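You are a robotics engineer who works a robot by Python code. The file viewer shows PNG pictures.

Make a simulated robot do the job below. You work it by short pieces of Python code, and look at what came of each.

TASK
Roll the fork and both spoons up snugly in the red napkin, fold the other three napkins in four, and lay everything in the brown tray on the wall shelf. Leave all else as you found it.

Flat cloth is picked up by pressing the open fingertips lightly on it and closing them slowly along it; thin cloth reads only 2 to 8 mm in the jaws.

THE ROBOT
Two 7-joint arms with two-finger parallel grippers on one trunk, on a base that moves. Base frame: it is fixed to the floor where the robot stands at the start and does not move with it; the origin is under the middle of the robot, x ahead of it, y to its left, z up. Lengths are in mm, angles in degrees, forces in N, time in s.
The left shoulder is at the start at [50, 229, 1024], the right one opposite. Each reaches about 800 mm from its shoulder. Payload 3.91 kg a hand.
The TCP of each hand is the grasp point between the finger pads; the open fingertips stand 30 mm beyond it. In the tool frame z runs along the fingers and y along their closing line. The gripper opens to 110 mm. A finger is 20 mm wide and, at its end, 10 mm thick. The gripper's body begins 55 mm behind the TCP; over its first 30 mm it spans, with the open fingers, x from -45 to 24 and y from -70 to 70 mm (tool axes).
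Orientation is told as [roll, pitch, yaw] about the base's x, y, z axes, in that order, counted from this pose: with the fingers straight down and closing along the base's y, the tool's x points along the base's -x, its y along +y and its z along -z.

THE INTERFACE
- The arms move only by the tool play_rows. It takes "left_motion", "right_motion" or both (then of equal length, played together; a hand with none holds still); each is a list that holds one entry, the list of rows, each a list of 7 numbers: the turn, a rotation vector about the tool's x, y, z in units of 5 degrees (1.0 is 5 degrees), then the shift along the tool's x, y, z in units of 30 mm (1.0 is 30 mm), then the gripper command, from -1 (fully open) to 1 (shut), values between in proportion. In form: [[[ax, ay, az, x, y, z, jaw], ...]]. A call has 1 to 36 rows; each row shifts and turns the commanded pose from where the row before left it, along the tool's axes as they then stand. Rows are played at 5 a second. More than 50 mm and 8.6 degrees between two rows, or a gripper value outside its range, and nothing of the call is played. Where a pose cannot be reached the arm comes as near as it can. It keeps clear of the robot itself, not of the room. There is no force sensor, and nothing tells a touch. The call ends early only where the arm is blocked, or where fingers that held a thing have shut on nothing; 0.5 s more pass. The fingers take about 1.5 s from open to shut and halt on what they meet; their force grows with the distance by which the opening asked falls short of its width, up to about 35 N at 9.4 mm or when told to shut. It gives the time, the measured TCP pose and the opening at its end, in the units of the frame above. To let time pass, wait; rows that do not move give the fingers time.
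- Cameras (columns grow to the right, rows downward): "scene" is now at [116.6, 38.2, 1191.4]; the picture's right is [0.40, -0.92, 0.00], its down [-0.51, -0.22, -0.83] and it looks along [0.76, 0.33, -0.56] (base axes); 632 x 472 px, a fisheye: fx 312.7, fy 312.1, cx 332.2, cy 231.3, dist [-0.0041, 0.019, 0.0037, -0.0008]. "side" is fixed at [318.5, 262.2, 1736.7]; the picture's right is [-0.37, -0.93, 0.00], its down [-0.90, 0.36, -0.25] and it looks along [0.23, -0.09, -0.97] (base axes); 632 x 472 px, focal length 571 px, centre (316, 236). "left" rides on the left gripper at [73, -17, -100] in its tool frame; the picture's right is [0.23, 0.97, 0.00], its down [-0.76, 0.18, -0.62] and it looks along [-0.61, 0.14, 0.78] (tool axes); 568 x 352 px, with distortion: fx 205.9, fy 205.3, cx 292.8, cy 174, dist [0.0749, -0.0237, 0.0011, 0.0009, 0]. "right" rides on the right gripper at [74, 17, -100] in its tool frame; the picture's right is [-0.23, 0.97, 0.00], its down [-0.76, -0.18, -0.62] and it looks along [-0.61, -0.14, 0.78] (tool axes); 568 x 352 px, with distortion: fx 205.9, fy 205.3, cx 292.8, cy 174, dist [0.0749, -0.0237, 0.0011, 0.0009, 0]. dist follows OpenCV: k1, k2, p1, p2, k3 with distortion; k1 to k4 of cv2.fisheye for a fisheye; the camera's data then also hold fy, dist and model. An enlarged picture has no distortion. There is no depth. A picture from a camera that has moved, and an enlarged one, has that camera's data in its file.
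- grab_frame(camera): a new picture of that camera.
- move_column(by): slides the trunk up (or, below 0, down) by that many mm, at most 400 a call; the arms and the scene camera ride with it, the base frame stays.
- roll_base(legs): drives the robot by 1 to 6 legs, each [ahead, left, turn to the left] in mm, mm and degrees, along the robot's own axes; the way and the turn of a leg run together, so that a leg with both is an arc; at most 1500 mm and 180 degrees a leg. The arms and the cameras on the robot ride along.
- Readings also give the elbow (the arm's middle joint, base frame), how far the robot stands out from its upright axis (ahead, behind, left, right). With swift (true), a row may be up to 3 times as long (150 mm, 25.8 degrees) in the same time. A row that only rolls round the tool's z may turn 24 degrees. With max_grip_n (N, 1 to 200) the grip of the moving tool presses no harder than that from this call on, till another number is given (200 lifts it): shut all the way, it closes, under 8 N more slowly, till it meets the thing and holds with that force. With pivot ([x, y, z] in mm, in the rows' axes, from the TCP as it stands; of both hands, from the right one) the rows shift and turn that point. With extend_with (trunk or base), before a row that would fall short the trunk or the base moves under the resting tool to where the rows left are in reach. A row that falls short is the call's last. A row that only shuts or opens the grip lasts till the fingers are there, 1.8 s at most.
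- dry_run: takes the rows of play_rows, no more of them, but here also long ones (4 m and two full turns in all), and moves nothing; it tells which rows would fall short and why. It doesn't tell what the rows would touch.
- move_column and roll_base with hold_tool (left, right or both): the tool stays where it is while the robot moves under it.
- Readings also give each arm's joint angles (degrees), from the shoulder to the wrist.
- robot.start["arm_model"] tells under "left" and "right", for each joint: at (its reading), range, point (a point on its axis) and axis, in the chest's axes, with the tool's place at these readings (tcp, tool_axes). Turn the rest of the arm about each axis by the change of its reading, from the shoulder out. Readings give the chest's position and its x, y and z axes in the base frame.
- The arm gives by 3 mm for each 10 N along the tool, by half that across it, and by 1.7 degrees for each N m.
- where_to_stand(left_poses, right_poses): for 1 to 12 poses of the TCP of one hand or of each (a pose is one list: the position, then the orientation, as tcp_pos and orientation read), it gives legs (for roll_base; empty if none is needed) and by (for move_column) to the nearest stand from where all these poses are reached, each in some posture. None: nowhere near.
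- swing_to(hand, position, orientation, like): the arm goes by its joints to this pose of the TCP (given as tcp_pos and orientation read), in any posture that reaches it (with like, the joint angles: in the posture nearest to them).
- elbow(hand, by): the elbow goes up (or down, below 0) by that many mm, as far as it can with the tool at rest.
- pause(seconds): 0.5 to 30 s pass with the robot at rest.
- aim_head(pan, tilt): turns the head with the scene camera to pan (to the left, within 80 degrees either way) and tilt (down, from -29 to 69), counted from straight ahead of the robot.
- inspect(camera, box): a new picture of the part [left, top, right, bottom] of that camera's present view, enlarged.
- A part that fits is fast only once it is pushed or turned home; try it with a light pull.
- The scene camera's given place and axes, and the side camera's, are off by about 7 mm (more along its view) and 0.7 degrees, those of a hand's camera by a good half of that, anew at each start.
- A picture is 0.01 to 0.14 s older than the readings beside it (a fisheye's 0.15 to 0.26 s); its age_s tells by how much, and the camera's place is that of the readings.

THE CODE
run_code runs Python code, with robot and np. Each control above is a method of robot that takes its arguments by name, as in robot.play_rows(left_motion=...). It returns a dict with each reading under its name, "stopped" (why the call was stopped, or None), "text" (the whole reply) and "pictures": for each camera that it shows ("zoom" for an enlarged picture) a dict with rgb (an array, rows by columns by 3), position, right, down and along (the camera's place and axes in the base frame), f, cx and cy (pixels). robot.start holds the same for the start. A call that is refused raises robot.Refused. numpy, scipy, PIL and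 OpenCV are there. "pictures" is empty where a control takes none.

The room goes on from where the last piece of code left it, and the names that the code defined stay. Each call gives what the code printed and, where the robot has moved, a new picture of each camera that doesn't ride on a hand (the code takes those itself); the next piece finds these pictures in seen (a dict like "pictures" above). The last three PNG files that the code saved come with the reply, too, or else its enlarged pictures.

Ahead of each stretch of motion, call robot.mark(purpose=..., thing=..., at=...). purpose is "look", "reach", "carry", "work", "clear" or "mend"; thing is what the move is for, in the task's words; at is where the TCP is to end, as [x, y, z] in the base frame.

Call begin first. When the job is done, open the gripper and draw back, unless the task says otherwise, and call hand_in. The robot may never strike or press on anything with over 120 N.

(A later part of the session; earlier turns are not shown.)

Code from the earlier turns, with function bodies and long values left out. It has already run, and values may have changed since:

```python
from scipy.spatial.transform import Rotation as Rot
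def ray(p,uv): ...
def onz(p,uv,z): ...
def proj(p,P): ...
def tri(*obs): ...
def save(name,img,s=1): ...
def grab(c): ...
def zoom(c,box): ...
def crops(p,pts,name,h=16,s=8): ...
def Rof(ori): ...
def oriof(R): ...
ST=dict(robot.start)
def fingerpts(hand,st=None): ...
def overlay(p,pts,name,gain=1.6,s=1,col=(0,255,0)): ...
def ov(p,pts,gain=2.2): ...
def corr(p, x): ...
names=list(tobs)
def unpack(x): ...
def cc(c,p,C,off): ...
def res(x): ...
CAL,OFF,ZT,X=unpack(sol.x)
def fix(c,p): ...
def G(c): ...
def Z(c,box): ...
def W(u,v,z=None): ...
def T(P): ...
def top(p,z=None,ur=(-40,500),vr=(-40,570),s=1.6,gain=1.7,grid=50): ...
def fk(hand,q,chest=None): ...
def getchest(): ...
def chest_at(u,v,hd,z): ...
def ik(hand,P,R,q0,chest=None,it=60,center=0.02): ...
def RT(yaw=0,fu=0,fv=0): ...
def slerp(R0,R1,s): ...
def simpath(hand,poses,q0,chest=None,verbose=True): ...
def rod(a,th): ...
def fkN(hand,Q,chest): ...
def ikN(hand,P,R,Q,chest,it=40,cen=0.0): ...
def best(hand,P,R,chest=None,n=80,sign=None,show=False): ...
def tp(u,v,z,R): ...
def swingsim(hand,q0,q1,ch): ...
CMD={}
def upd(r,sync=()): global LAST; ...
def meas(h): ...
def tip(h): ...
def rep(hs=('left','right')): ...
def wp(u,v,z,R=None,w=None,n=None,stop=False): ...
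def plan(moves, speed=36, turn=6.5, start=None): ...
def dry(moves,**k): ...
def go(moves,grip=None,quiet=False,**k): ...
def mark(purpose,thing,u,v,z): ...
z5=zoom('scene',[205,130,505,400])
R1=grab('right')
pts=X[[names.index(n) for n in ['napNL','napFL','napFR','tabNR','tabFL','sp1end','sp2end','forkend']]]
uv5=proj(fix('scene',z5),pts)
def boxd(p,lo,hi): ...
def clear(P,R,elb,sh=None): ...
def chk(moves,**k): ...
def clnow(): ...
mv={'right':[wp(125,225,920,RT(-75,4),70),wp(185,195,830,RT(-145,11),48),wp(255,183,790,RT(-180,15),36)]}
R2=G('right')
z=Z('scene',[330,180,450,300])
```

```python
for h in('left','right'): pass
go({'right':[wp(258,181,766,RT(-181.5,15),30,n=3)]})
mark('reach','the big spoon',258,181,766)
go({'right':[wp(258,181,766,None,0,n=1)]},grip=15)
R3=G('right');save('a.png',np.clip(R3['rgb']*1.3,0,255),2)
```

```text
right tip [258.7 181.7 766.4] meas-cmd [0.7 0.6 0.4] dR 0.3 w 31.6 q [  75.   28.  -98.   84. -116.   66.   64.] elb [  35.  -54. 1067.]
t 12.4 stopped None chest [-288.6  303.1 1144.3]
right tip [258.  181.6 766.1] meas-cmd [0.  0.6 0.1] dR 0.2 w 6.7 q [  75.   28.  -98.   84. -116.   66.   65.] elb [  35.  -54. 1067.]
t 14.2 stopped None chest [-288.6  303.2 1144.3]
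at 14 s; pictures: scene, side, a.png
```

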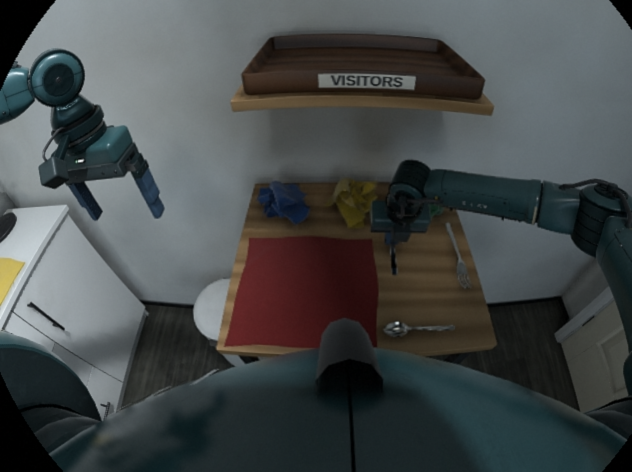

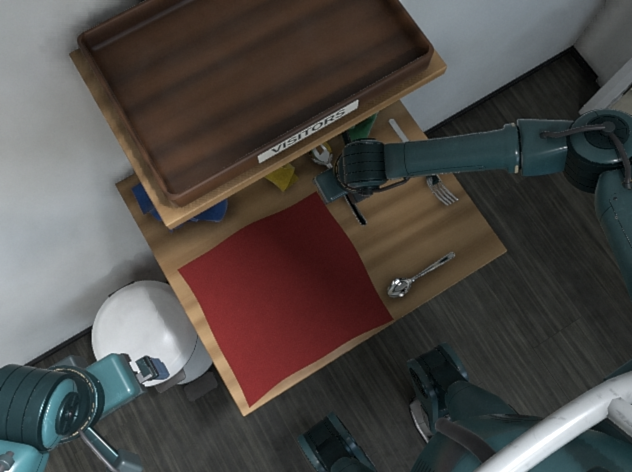

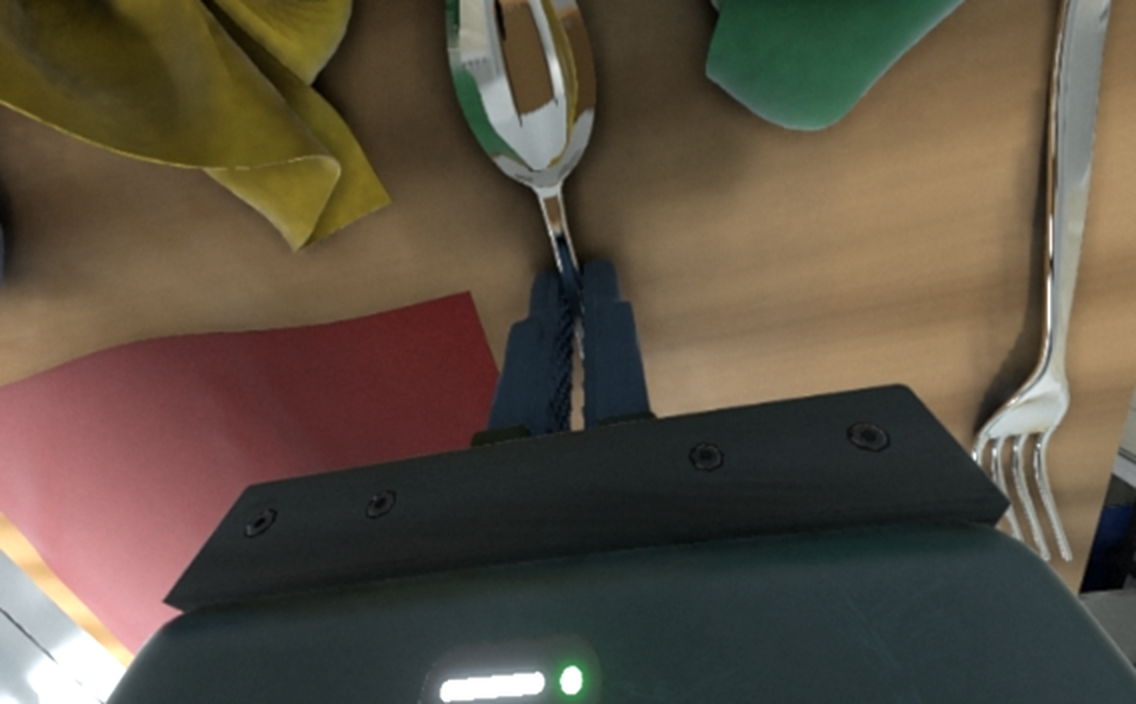

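```python
Rp=CMD['right'][1]
def rz(a,R): return Rot.from_euler('z',a,degrees=True).as_matrix()@R
mv={'right':[wp(238,183,795,rz(2,Rp),n=2),wp(170,215,806,rz(22,Rp),n=4),wp(115,335,800,rz(78,Rp),n=9),wp(108,361,780,rz(91.5,Rp),n=3),wp(108,361,768,None,n=2)]}
chk(mv)
mark('carry','the big spoon',108,361,768)
go(mv)
R3=G('right');save('a.png',np.clip(R3['rgb']*1.3,0,255),2)
save('b.png',top(Z('side',[170,170,420,420]),ur=(-20,300),vr=(200,540),s=2.5,gain=1.3))
```

```text
right min shelf clearance 49 at row 1 of 20 end 106 margin 35 err 0.0 q [  76.   14. -104.   93. -103.   59.   -7.] elb [  58.   21. 1067.]
20 rows; every row is in reach
right tip [107.8 361.9 768.1] meas-cmd [-0.3  0.9  0.1] dR 0.2 w 6.7 q [  76.   14. -104.   93. -103.   60.   -7.] elb [  58.   21. 1067.]
t 18.6 stopped None chest [-288.8  303.  1144. ]
at 19 s; pictures: scene, side, a.png, b.png
```

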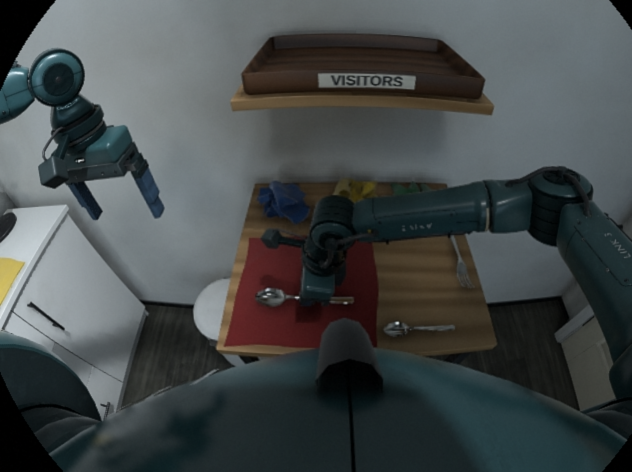

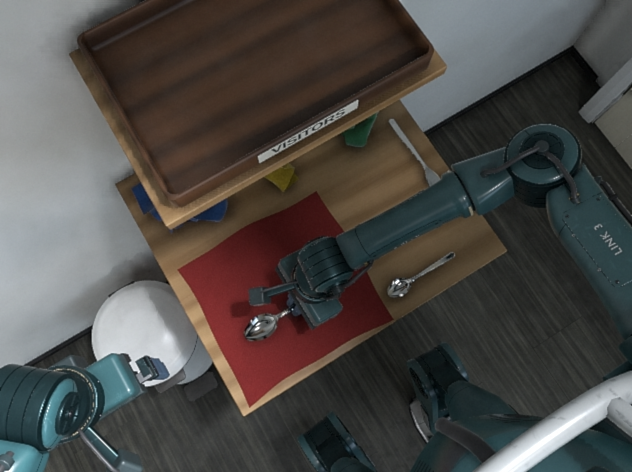

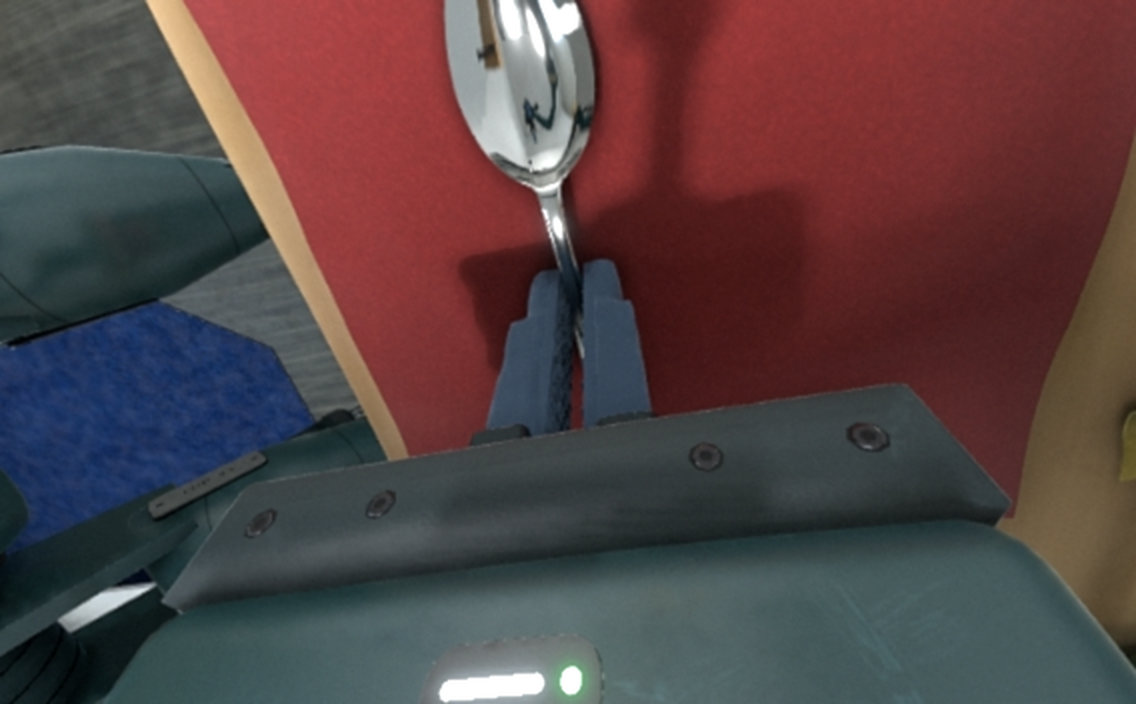

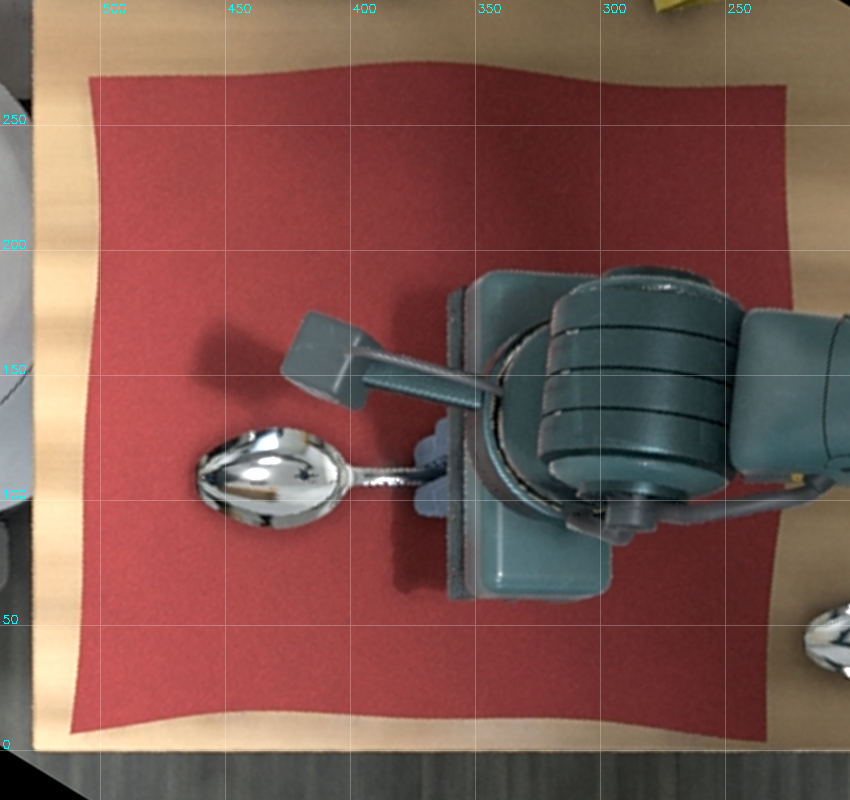

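```python
mark('clear','the big spoon',108,350,810)
go({'right':[wp(108,361,767,None,26,n=2)]},quiet=True)
mark('reach','the fork',226,31,766)
mv={'right':[wp(112,345,805,None,32,n=2),wp(190,90,815,RT(-15,2),32,n=10),wp(226,31,788,RT(1),32,n=4)]}
chk(mv);go(mv)
R3=G('right');overlay(R3,np.vstack([fingerpts('right'),W(226,31,771),W(300,32,766),W(200,30,773)]),'a.png',s=2,gain=1.3)
save('b.png',top(Z('side',[170,170,420,420]),ur=(-20,300),vr=(200,540),s=2.5,gain=1.3))
```

```text
right min shelf clearance 23 at row 14 of 19 end 53 margin 30 err 0.0 q [  85.   45. -107.   82.  -91.   69. -142.] elb [  -4. -129. 1117.]
19 rows; every row is in reach
right tip [225.3  31.1 787.6] meas-cmd [-0.6  0.1 -0.4] dR 0.2 w 31.9 q [  85.   45. -107.   82.  -91.   69. -142.] elb [  -5. -129. 1116.]
t 23.9 stopped None chest [-288.8  303.  1144.3]
at 24 s; pictures: scene, side, a.png, b.png
```

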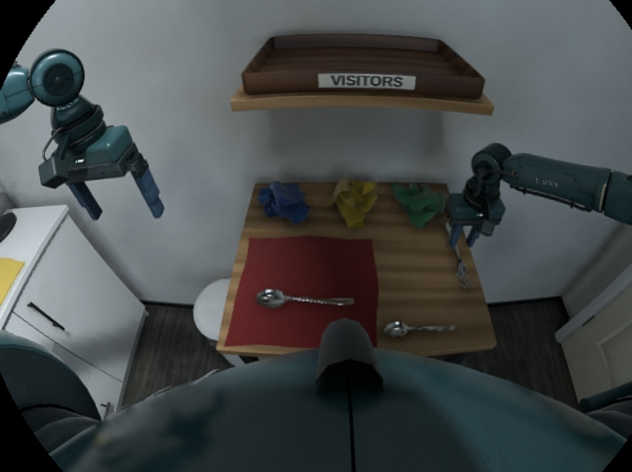

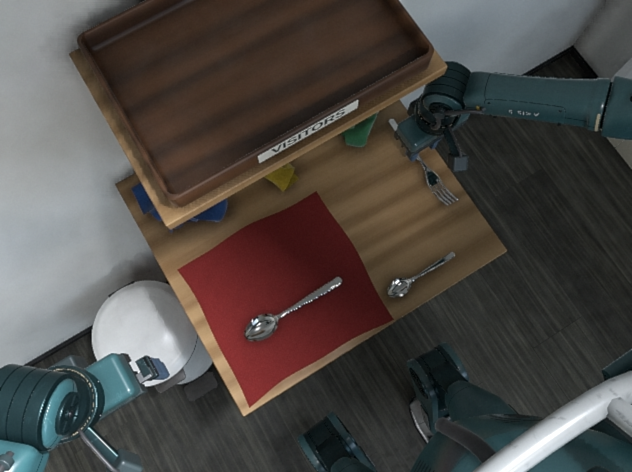

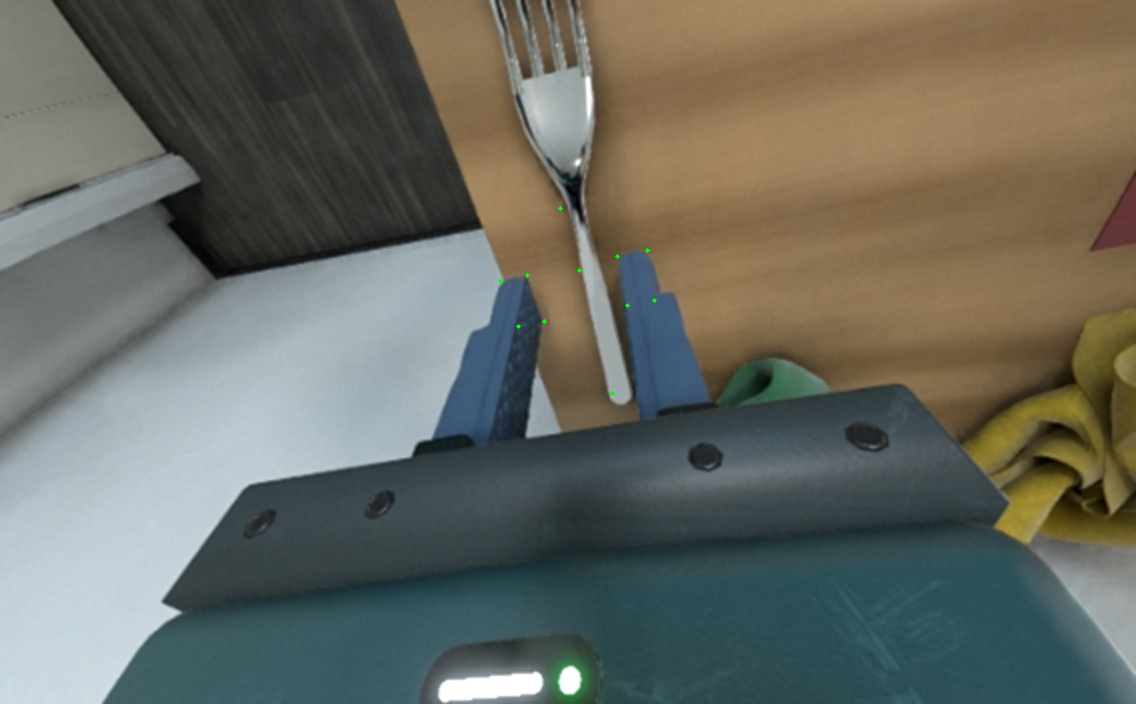

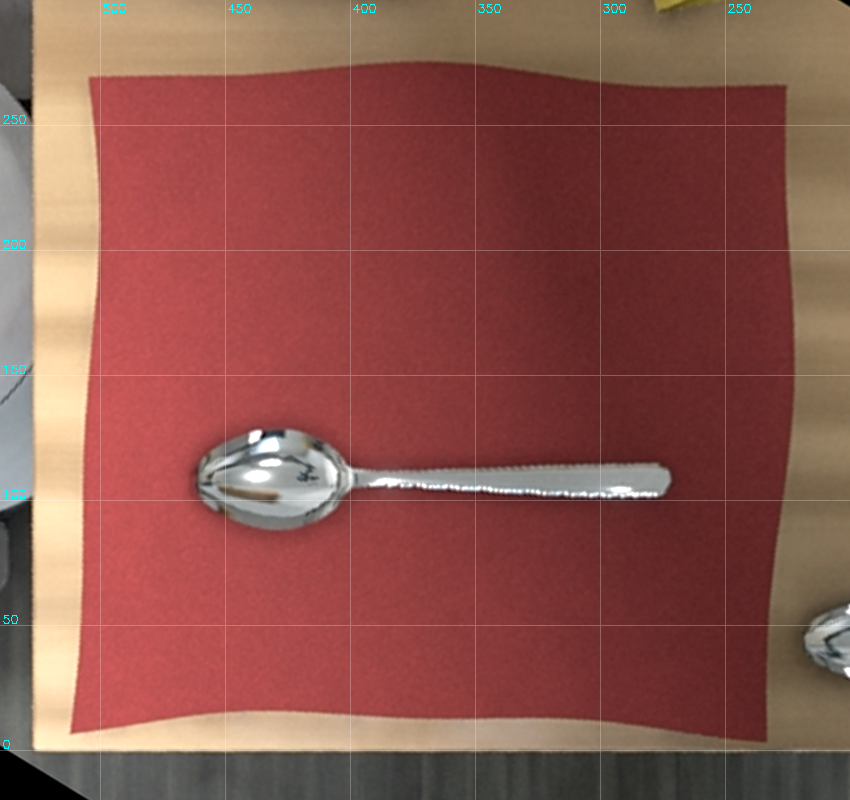

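```python
go({'right':[wp(226,33,766,RT(1),26,n=3)]},quiet=True)
go({'right':[wp(226,33,766,None,0,n=1)]},grip=15)
assert ST['right_gripper_width']>3
mark('carry','the fork',108,367,773)
mv={'right':[wp(218,40,795,RT(-1),n=2),wp(150,170,812,RT(-42),n=7),wp(110,340,808,RT(-84),n=7),wp(108,367,790,RT(-90),n=3)]}
chk(mv);go(mv)
R3=G('right');save('a.png',np.clip(R3['rgb']*1.3,0,255),2)
save('b.png',top(Z('side',[170,170,420,420]),z=780,ur=(-20,300),vr=(200,540),s=2.5,gain=1.3))
save('c.png',np.clip(Z('scene',[240,250,380,340])['rgb']*1.5,0,255))
```

```text
right tip [225.2  33.7 765.9] meas-cmd [-0.7  0.8 -0.1] dR 0.1 w 7.0 q [  83.   43. -109.   80.  -91.   66. -142.] elb [   1. -122. 1109.]
t 26.4 stopped None chest [-288.6  303.1 1145. ]
right min shelf clearance 28 at row 4 of 19 end 89 margin 26 err 0.0 q [  80.    3. -103.   86.  -99.   76.   -4.] elb [  67.   79. 1087.]
19 rows; every row is in reach
STOPPED t: 27.5
left_tcp_pos: [389.9, 490.0, 1051.6]
left_orientation: [0.1, -0.2, 10.7]
left_gripper_width: 109.9
left_joint angles: [-29.2, 120.8, 35.1, 116.4, 114.7, -80.2, 41.4]
left_elbow: [124.7, 626.1, 1283.8]
right_tcp_pos: [598.6, -39.2, 831.9]
right_orientation: [-0.1, -0.1, 4.3]
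right_gripper_width: 0.0
right_joint angles: [86.9, 44.9, -108.1, 89.3, -92.3, 69.8, -128.8]
right_elbow: [422.1, -259.2, 1126.0]
right joints allow a turn about the tool's z of: [300.0, -40.0]
trunk travel left (down, up): [-365.0, 138.0]
robot x, y, heading: [67.7, 115.8, 10.2]
stands out: [540.0, 300.0, 560.0, 500.0]
chest position: [67.4, 118.2, 1145.0]
chest axes: [[0.9842, 0.1773, 0.0], [-0.1773, 0.9842, -0.0001], [0.0, 0.0001, 1.0]]
head pan, tilt: [0.1, 48.0]
stopped in row 4 (right hand): the held thing left the tool; the commanded pose is now the measured one
right tip [207.2  55.9 801.9] meas-cmd [  99.2 -311.    11.9] dR 84.3 w 0.0 q [  87.   45. -108.   89.  -92.   70. -129.] elb [  -5. -130. 1126.]
t 27.5 stopped stopped in row 4 (right hand): the held thing left the tool; the commanded pose is now the measured one chest [-288.6  303.2 1145. ]
Traceback (most recent call last):
  File "code20", line 7, in <module>
    chk(mv);go(mv)
            ~~^^^^
  File "code13", line 72, in go
    raise Exception('stopped')
Exception: stopped
at 28 s; pictures: scene, side
```

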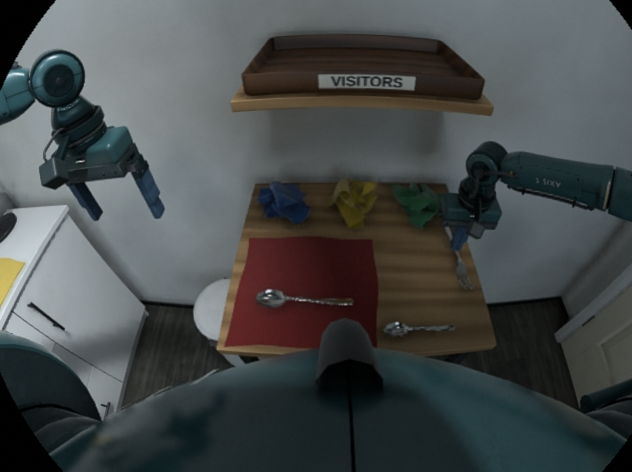

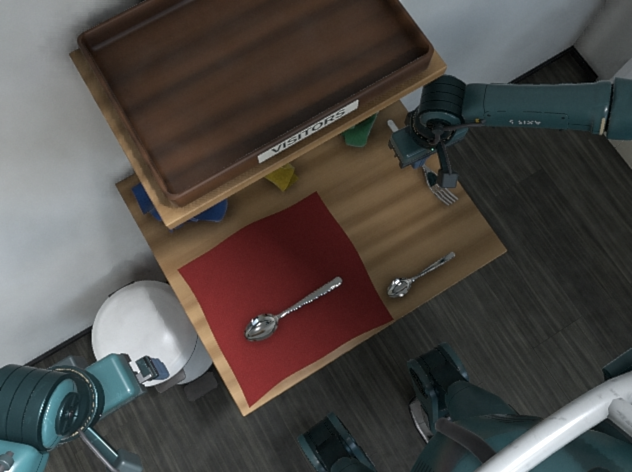

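```python
CMD['right'][2]=0.
R4=G('right');overlay(R4,np.vstack([fingerpts('right'),W(226,33,771),W(300,34,766),W(200,32,773),W(0,0),W(100,0),W(200,0),W(300,0),W(400,0)]),'a.png',s=2,gain=1.3)
zz=Z('scene',[425,210,505,300]);overlay(zz,fingerpts('right'),'b.png')
save('c.png',np.hstack([top(R4,ur=(80,340),vr=(-20,140),s=3,gain=1.3,grid=20),top(zz,ur=(80,340),vr=(-20,140),s=3,gain=1.5,grid=20)]))
```

```text
at 28 s; pictures: a.png, b.png, c.png
```

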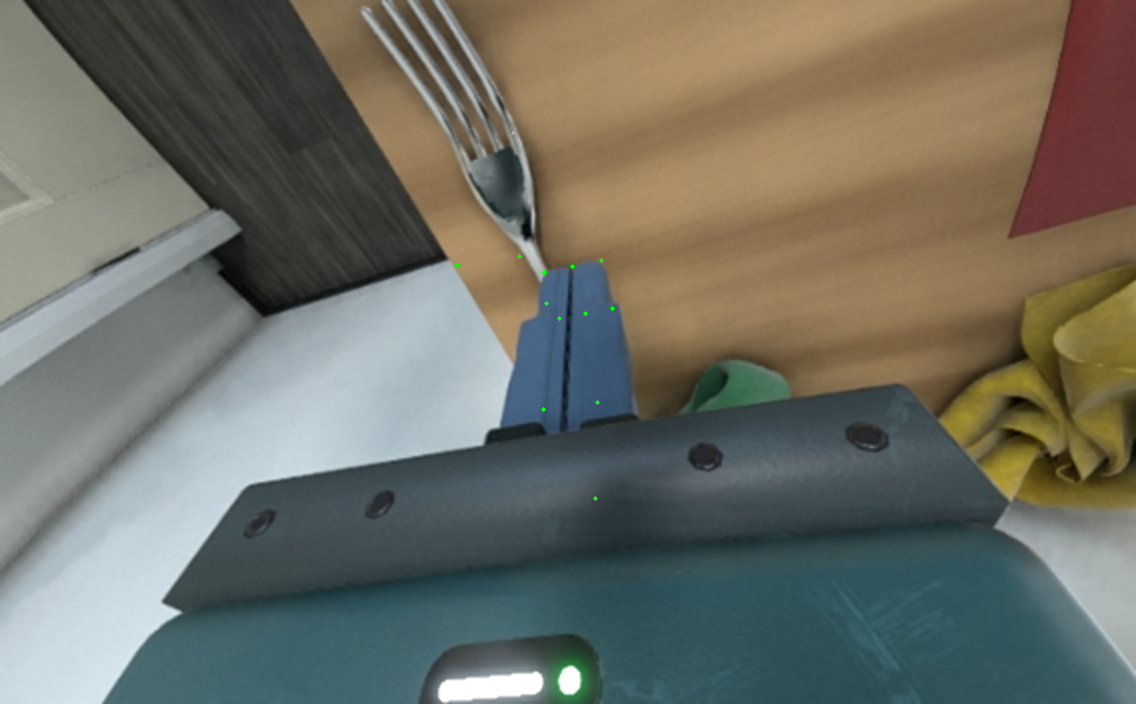

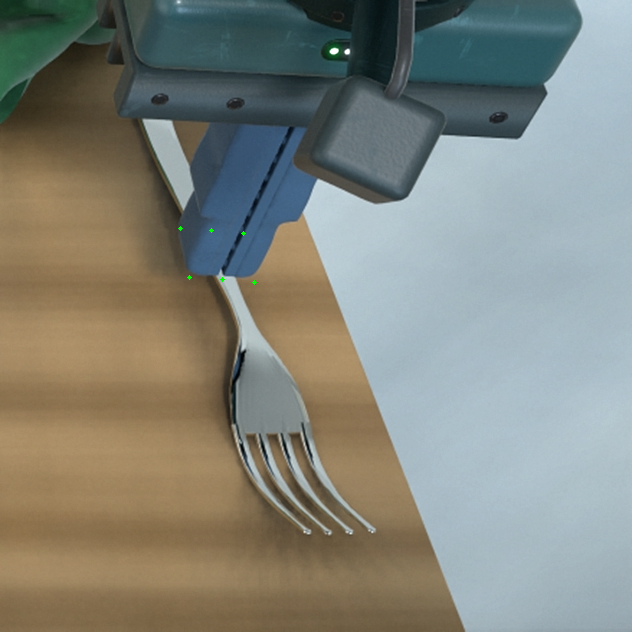

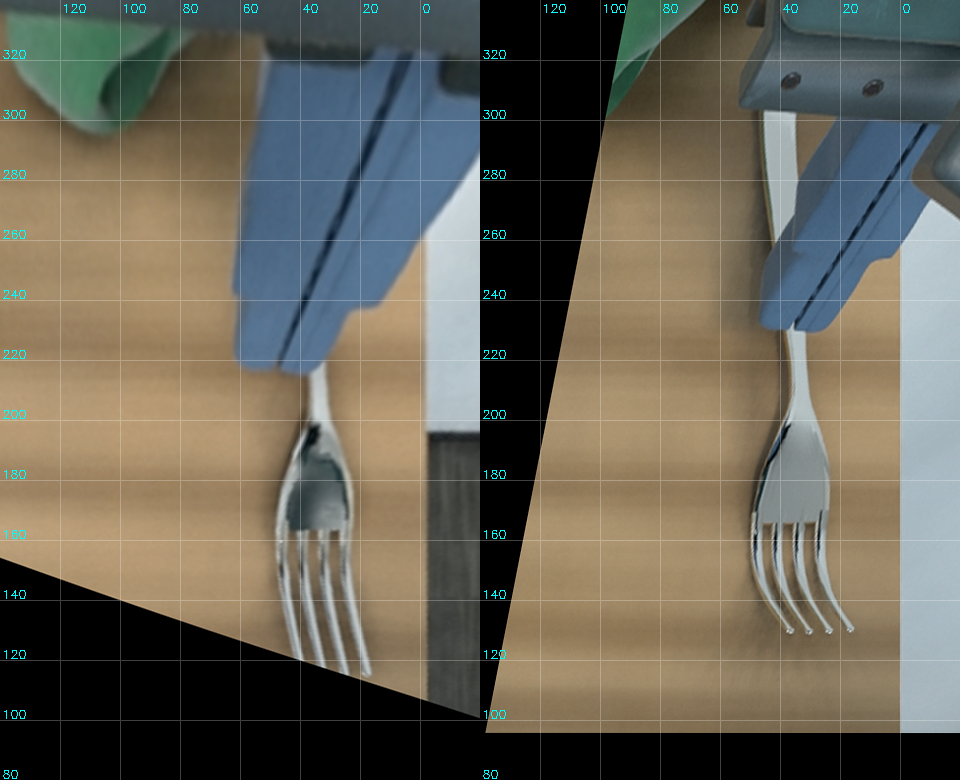

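```python
mark('mend','the fork',224,36,762)
go({'right':[wp(222,38,785,RT(2),28,n=4),wp(224,36.5,762,RT(2),28,n=4)]})
R4=G('right');overlay(R4,np.vstack([fingerpts('right')]),'a.png',s=2,gain=1.3)
zz=Z('scene',[425,210,505,300]);overlay(zz,fingerpts('right'),'b.png')
```

```text
right tip [224.   36.  762.9] meas-cmd [-0.  -0.4  0.9] dR 0.1 w 28.1 q [  82.   43. -108.   81.  -92.   66. -142.] elb [  -0. -121. 1106.]
t 29.4 stopped None chest [-288.8  303.2 1145.1]
at 29 s; pictures: scene, side, a.png, b.png
```

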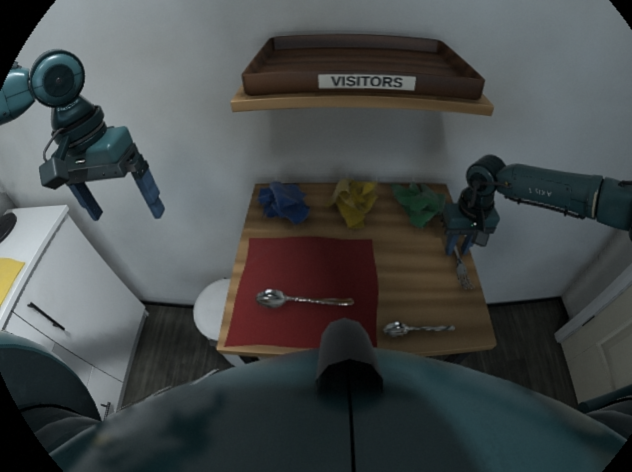

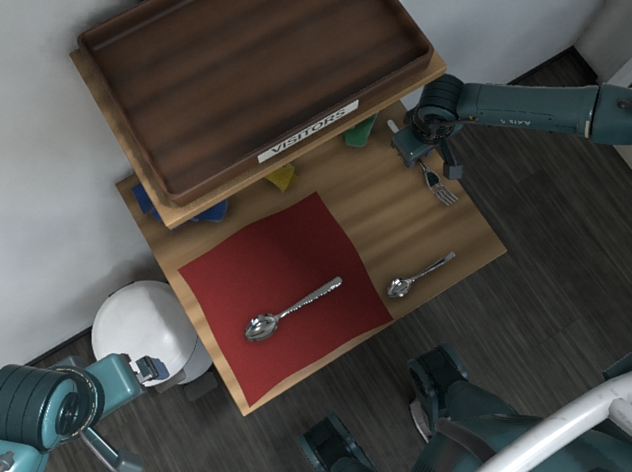

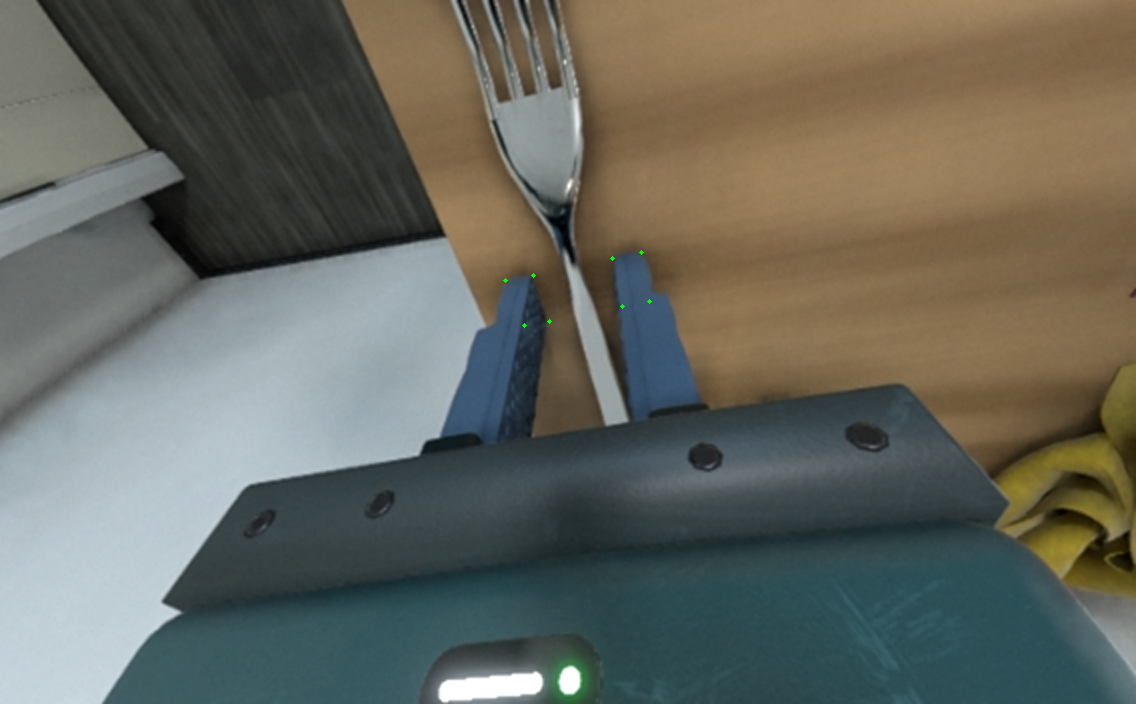

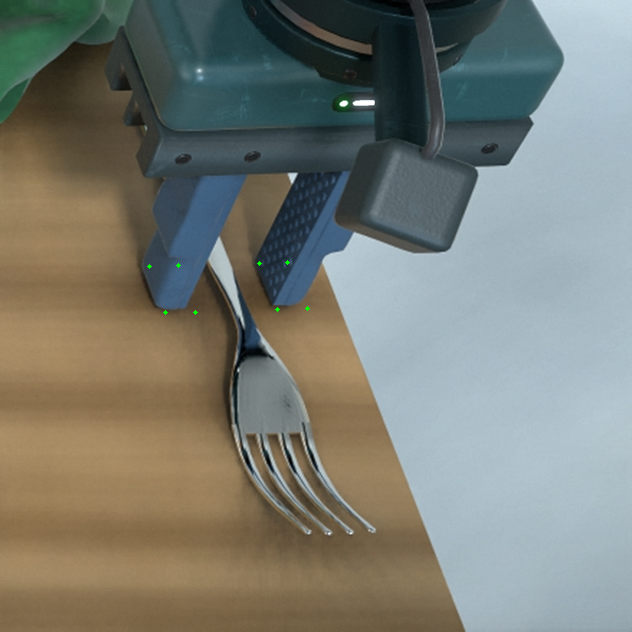

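```python
go({'right':[wp(224,36.5,760,None,22,n=1)]})
```

```text
right tip [224.   37.8 763. ] meas-cmd [0.  1.2 3. ] dR 0.3 w 22.0 q [  82.   43. -108.   81.  -92.   66. -143.] elb [  -0. -121. 1106.]
t 30.0 stopped None chest [-289.1  303.4 1145. ]
at 30 s; pictures: scene, side
```

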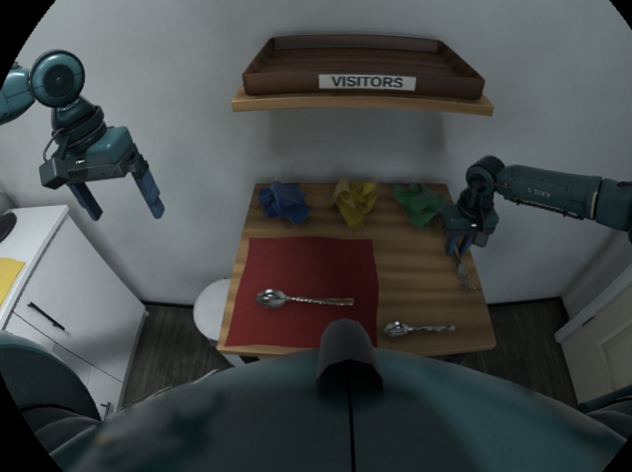

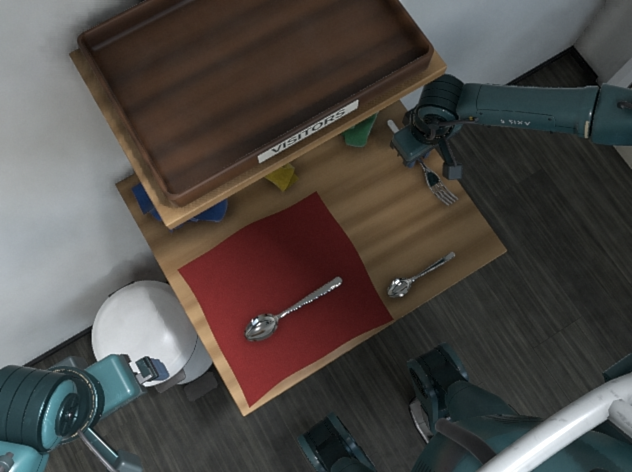

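```python
go({'right':[wp(224,36.5,763,None,20,n=1),wp(224,36.5,763,None,0,n=1)]},grip=15,quiet=True)
rep(['right'])
if ST['right_gripper_width']>9: go({'right':[wp(224,36.5,763,None,0,n=2)]})
assert 3<ST['right_gripper_width']<10
mark('carry','the fork',108,367,773)
mv={'right':[wp(218,42,790,RT(0),n=3),wp(150,170,812,RT(-42),n=7),wp(110,340,808,RT(-84),n=7),wp(108,367,790,RT(-90),n=3)]}
go(mv)
R3=G('right');save('a.png',np.clip(R3['rgb']*1.3,0,255),2)
save('b.png',top(Z('side',[170,170,420,420]),z=785,ur=(-20,300),vr=(200,540),s=2.5,gain=1.3))
save('c.png',np.clip(Z('scene',[240,250,380,340])['rgb']*1.5,0,255))
```

```text
right tip [223.8  36.  763.1] meas-cmd [-0.2 -0.5  0.1] dR 0.1 w 7.0 q [  82.   43. -108.   81.  -92.   66. -143.] elb [  -1. -122. 1106.]
t 31.4 stopped None chest [-288.7  302.9 1145.1]
right tip [108.2 367.1 789.9] meas-cmd [ 0.2  0.2 -0.1] dR 0.2 w 7.0 q [  80.    3. -103.   86.  -99.   76.   -4.] elb [  68.   80. 1087.]
t 35.8 stopped None chest [-288.7  302.9 1145.1]
at 36 s; pictures: scene, side, a.png, b.png, c.png
```

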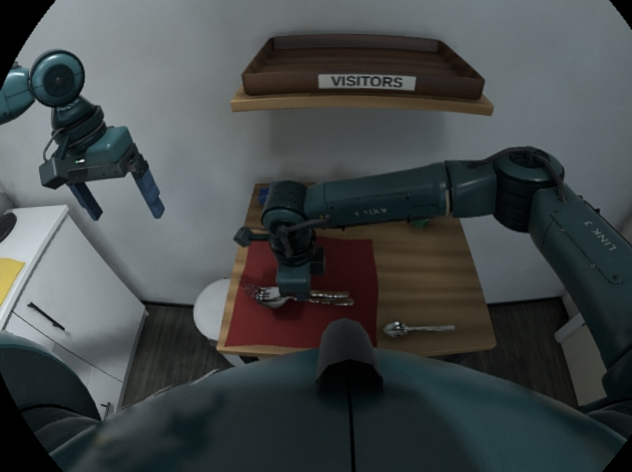

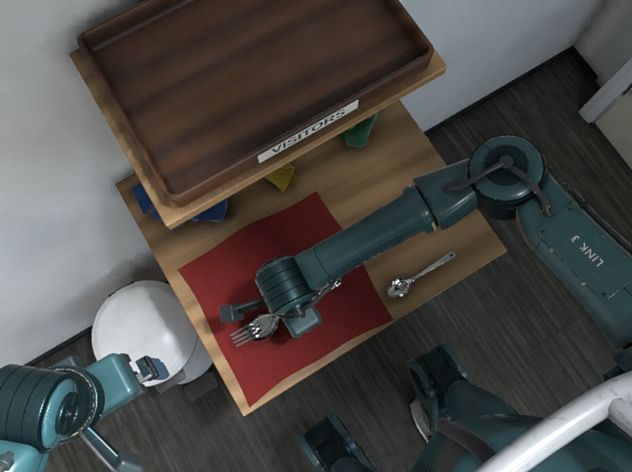

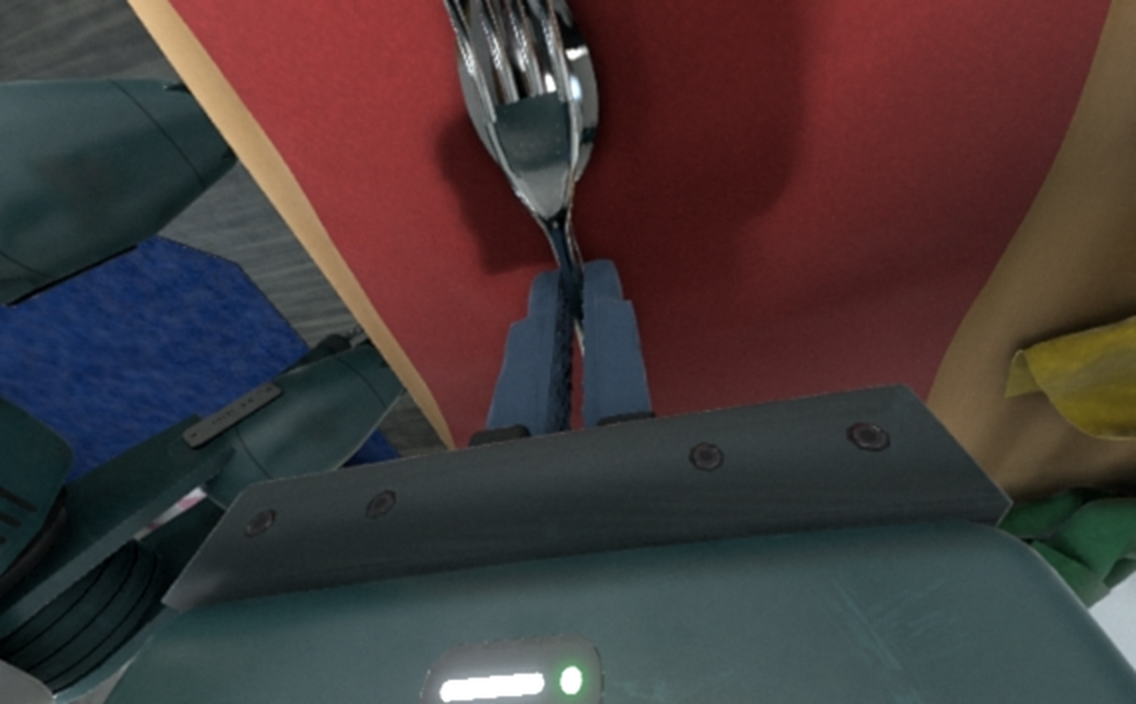

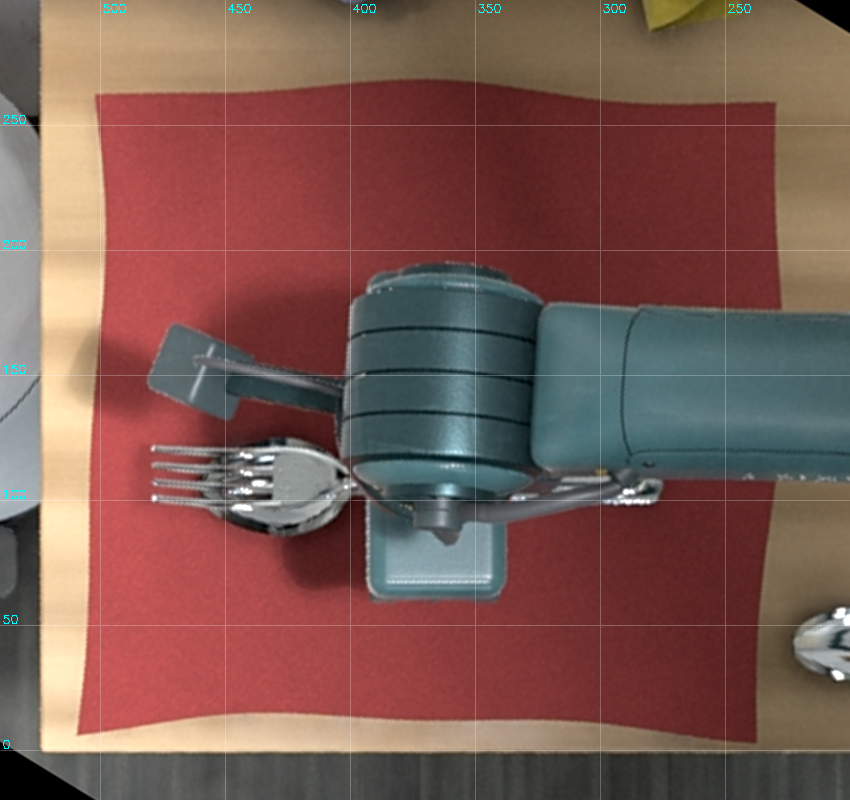

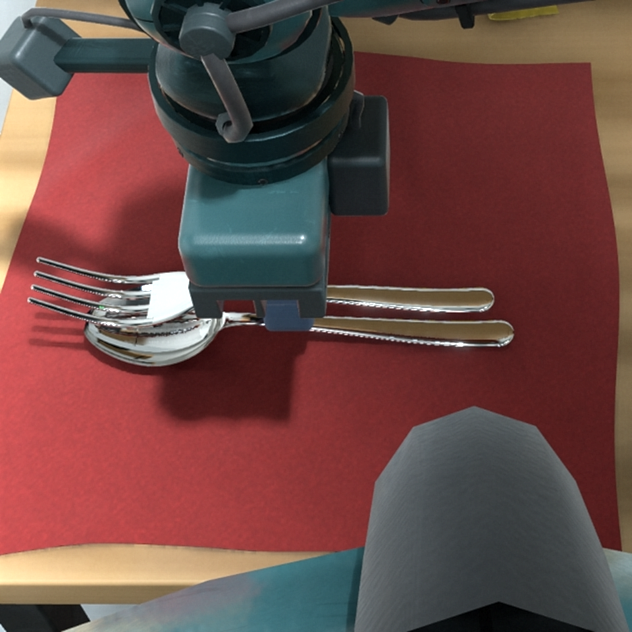

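```python
go({'right':[wp(107.5,365,774,None,n=4)]})
mark('clear','the fork',105,345,805)
go({'right':[wp(107.5,365,774,None,26,n=3)]},quiet=True)
mark('reach','the small spoon',44,148,763)
mv={'right':[wp(105,350,805,None,30,n=2),wp(55,180,805,RT(-92),30,n=6),wp(44,148,785,RT(-92),28,n=2)]}
chk(mv);go(mv)
R3=G('right');overlay(R3,np.vstack([fingerpts('right'),W(44,148,768),W(42,85,766)]),'a.png',s=2,gain=1.3)
save('b.png',top(Z('side',[170,170,420,420]),z=770,ur=(-20,300),vr=(200,540),s=2.5,gain=1.3))
save('c.png',np.clip(Z('scene',[240,250,380,340])['rgb']*1.5,0,255))
```

```text
right tip [108.2 364.3 774.9] meas-cmd [ 0.7 -0.7  0.9] dR 0.1 w 7.0 q [  79.    3. -104.   85. -100.   74.   -5.] elb [  65.   79. 1079.]
t 37.1 stopped None chest [-288.8  302.9 1145.1]
right min shelf clearance 82 at row 1 of 10 end 144 margin 20 err 0.0 q [  83.   45. -112.  124. -110.   71.   -4.] elb [  -6. -130. 1108.]
10 rows; every row is in reach
right tip [ 43.6 147.2 785.1] meas-cmd [-0.5 -0.7  0.1] dR 0.2 w 27.0 q [  83.   45. -112.  124. -110.   71.   -4.] elb [  -7. -130. 1108.]
t 40.3 stopped None chest [-288.7  302.9 1145.2]
at 40 s; pictures: scene, side, a.png, b.png, c.png
```

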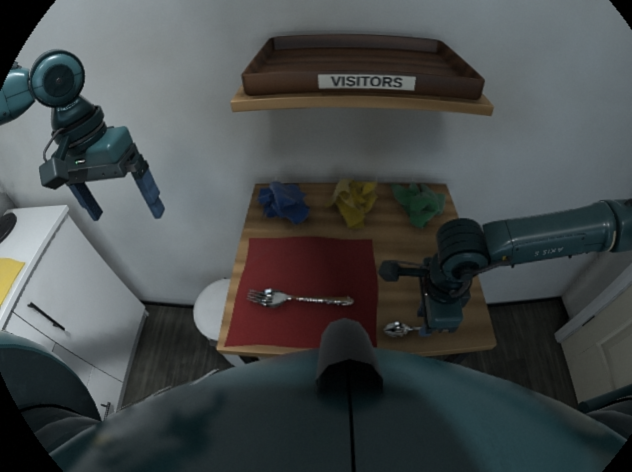

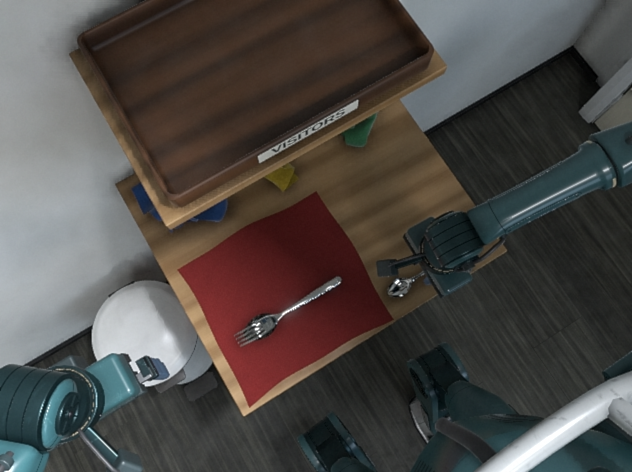

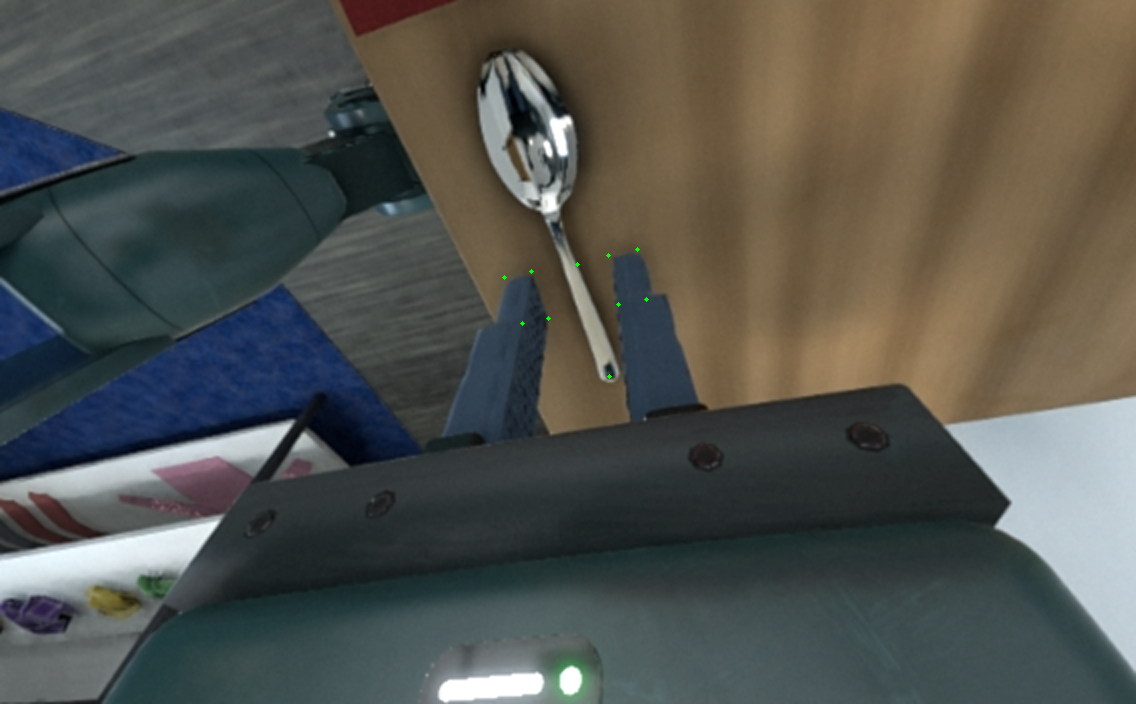

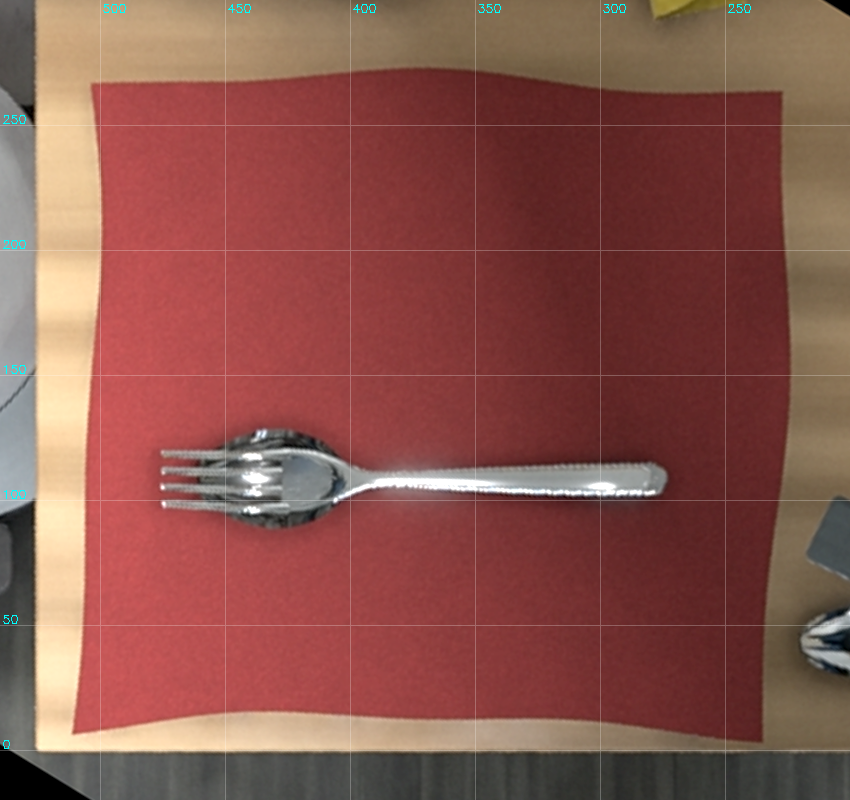

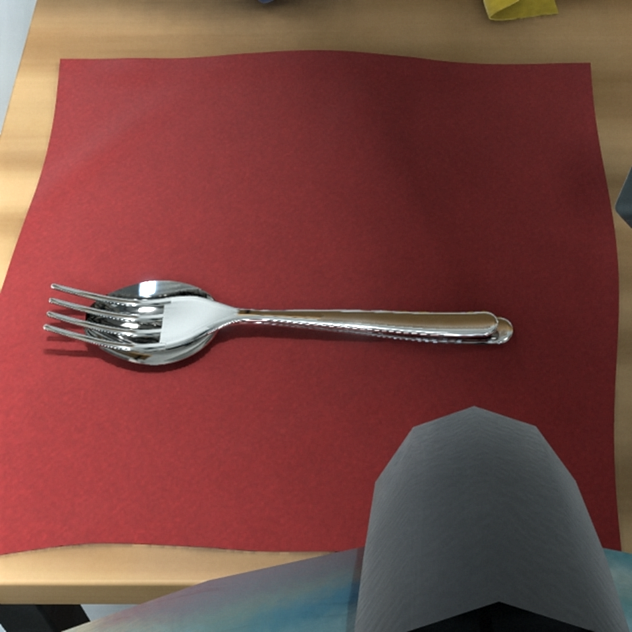

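```python
zz=Z('right',[0,190,200,340]);save('c.png',np.clip(zz['rgb']*1.3,0,255))
go({'right':[wp(43,149,763.3,RT(-91),24,n=4)]})
go({'right':[wp(43,149,763.3,None,0,n=1)]},grip=15)
assert 2<ST['right_gripper_width']<10
mark('carry','the small spoon',108,377,779)
mv={'right':[wp(47,156,788,None,n=3),wp(90,290,812,RT(-90),n=5),wp(107.5,372,803,RT(-90),n=4),wp(107.5,377,790,RT(-90),n=2)]}
go(mv)
R3=G('right');save('a.png',np.clip(R3['rgb']*1.3,0,255),2)
save('b.png',np.clip(Z('scene',[240,250,380,340])['rgb']*1.5,0,255))
```

```text
right tip [ 43.3 148.2 763.1] meas-cmd [ 0.2 -0.7 -0.2] dR 0.3 w 24.1 q [  80.   44. -113.  122. -113.   70.   -5.] elb [  -5. -126. 1096.]
t 41.4 stopped None chest [-288.7  302.9 1145.2]
right tip [ 43.2 148.4 763.1] meas-cmd [ 0.1 -0.5 -0.2] dR 0.3 w 5.5 q [  80.   44. -113.  122. -113.   70.   -5.] elb [  -5. -126. 1096.]
t 43.2 stopped None chest [-288.7  302.9 1145.2]
right tip [107.7 376.5 790.1] meas-cmd [ 0.2 -0.5  0.1] dR 0.1 w 5.5 q [  79.    1. -103.   84. -100.   76.   -4.] elb [  66.   88. 1084.]
t 46.4 stopped None chest [-288.7  303.2 1145.5]
at 46 s; pictures: scene, side, c.png, a.png, b.png
```

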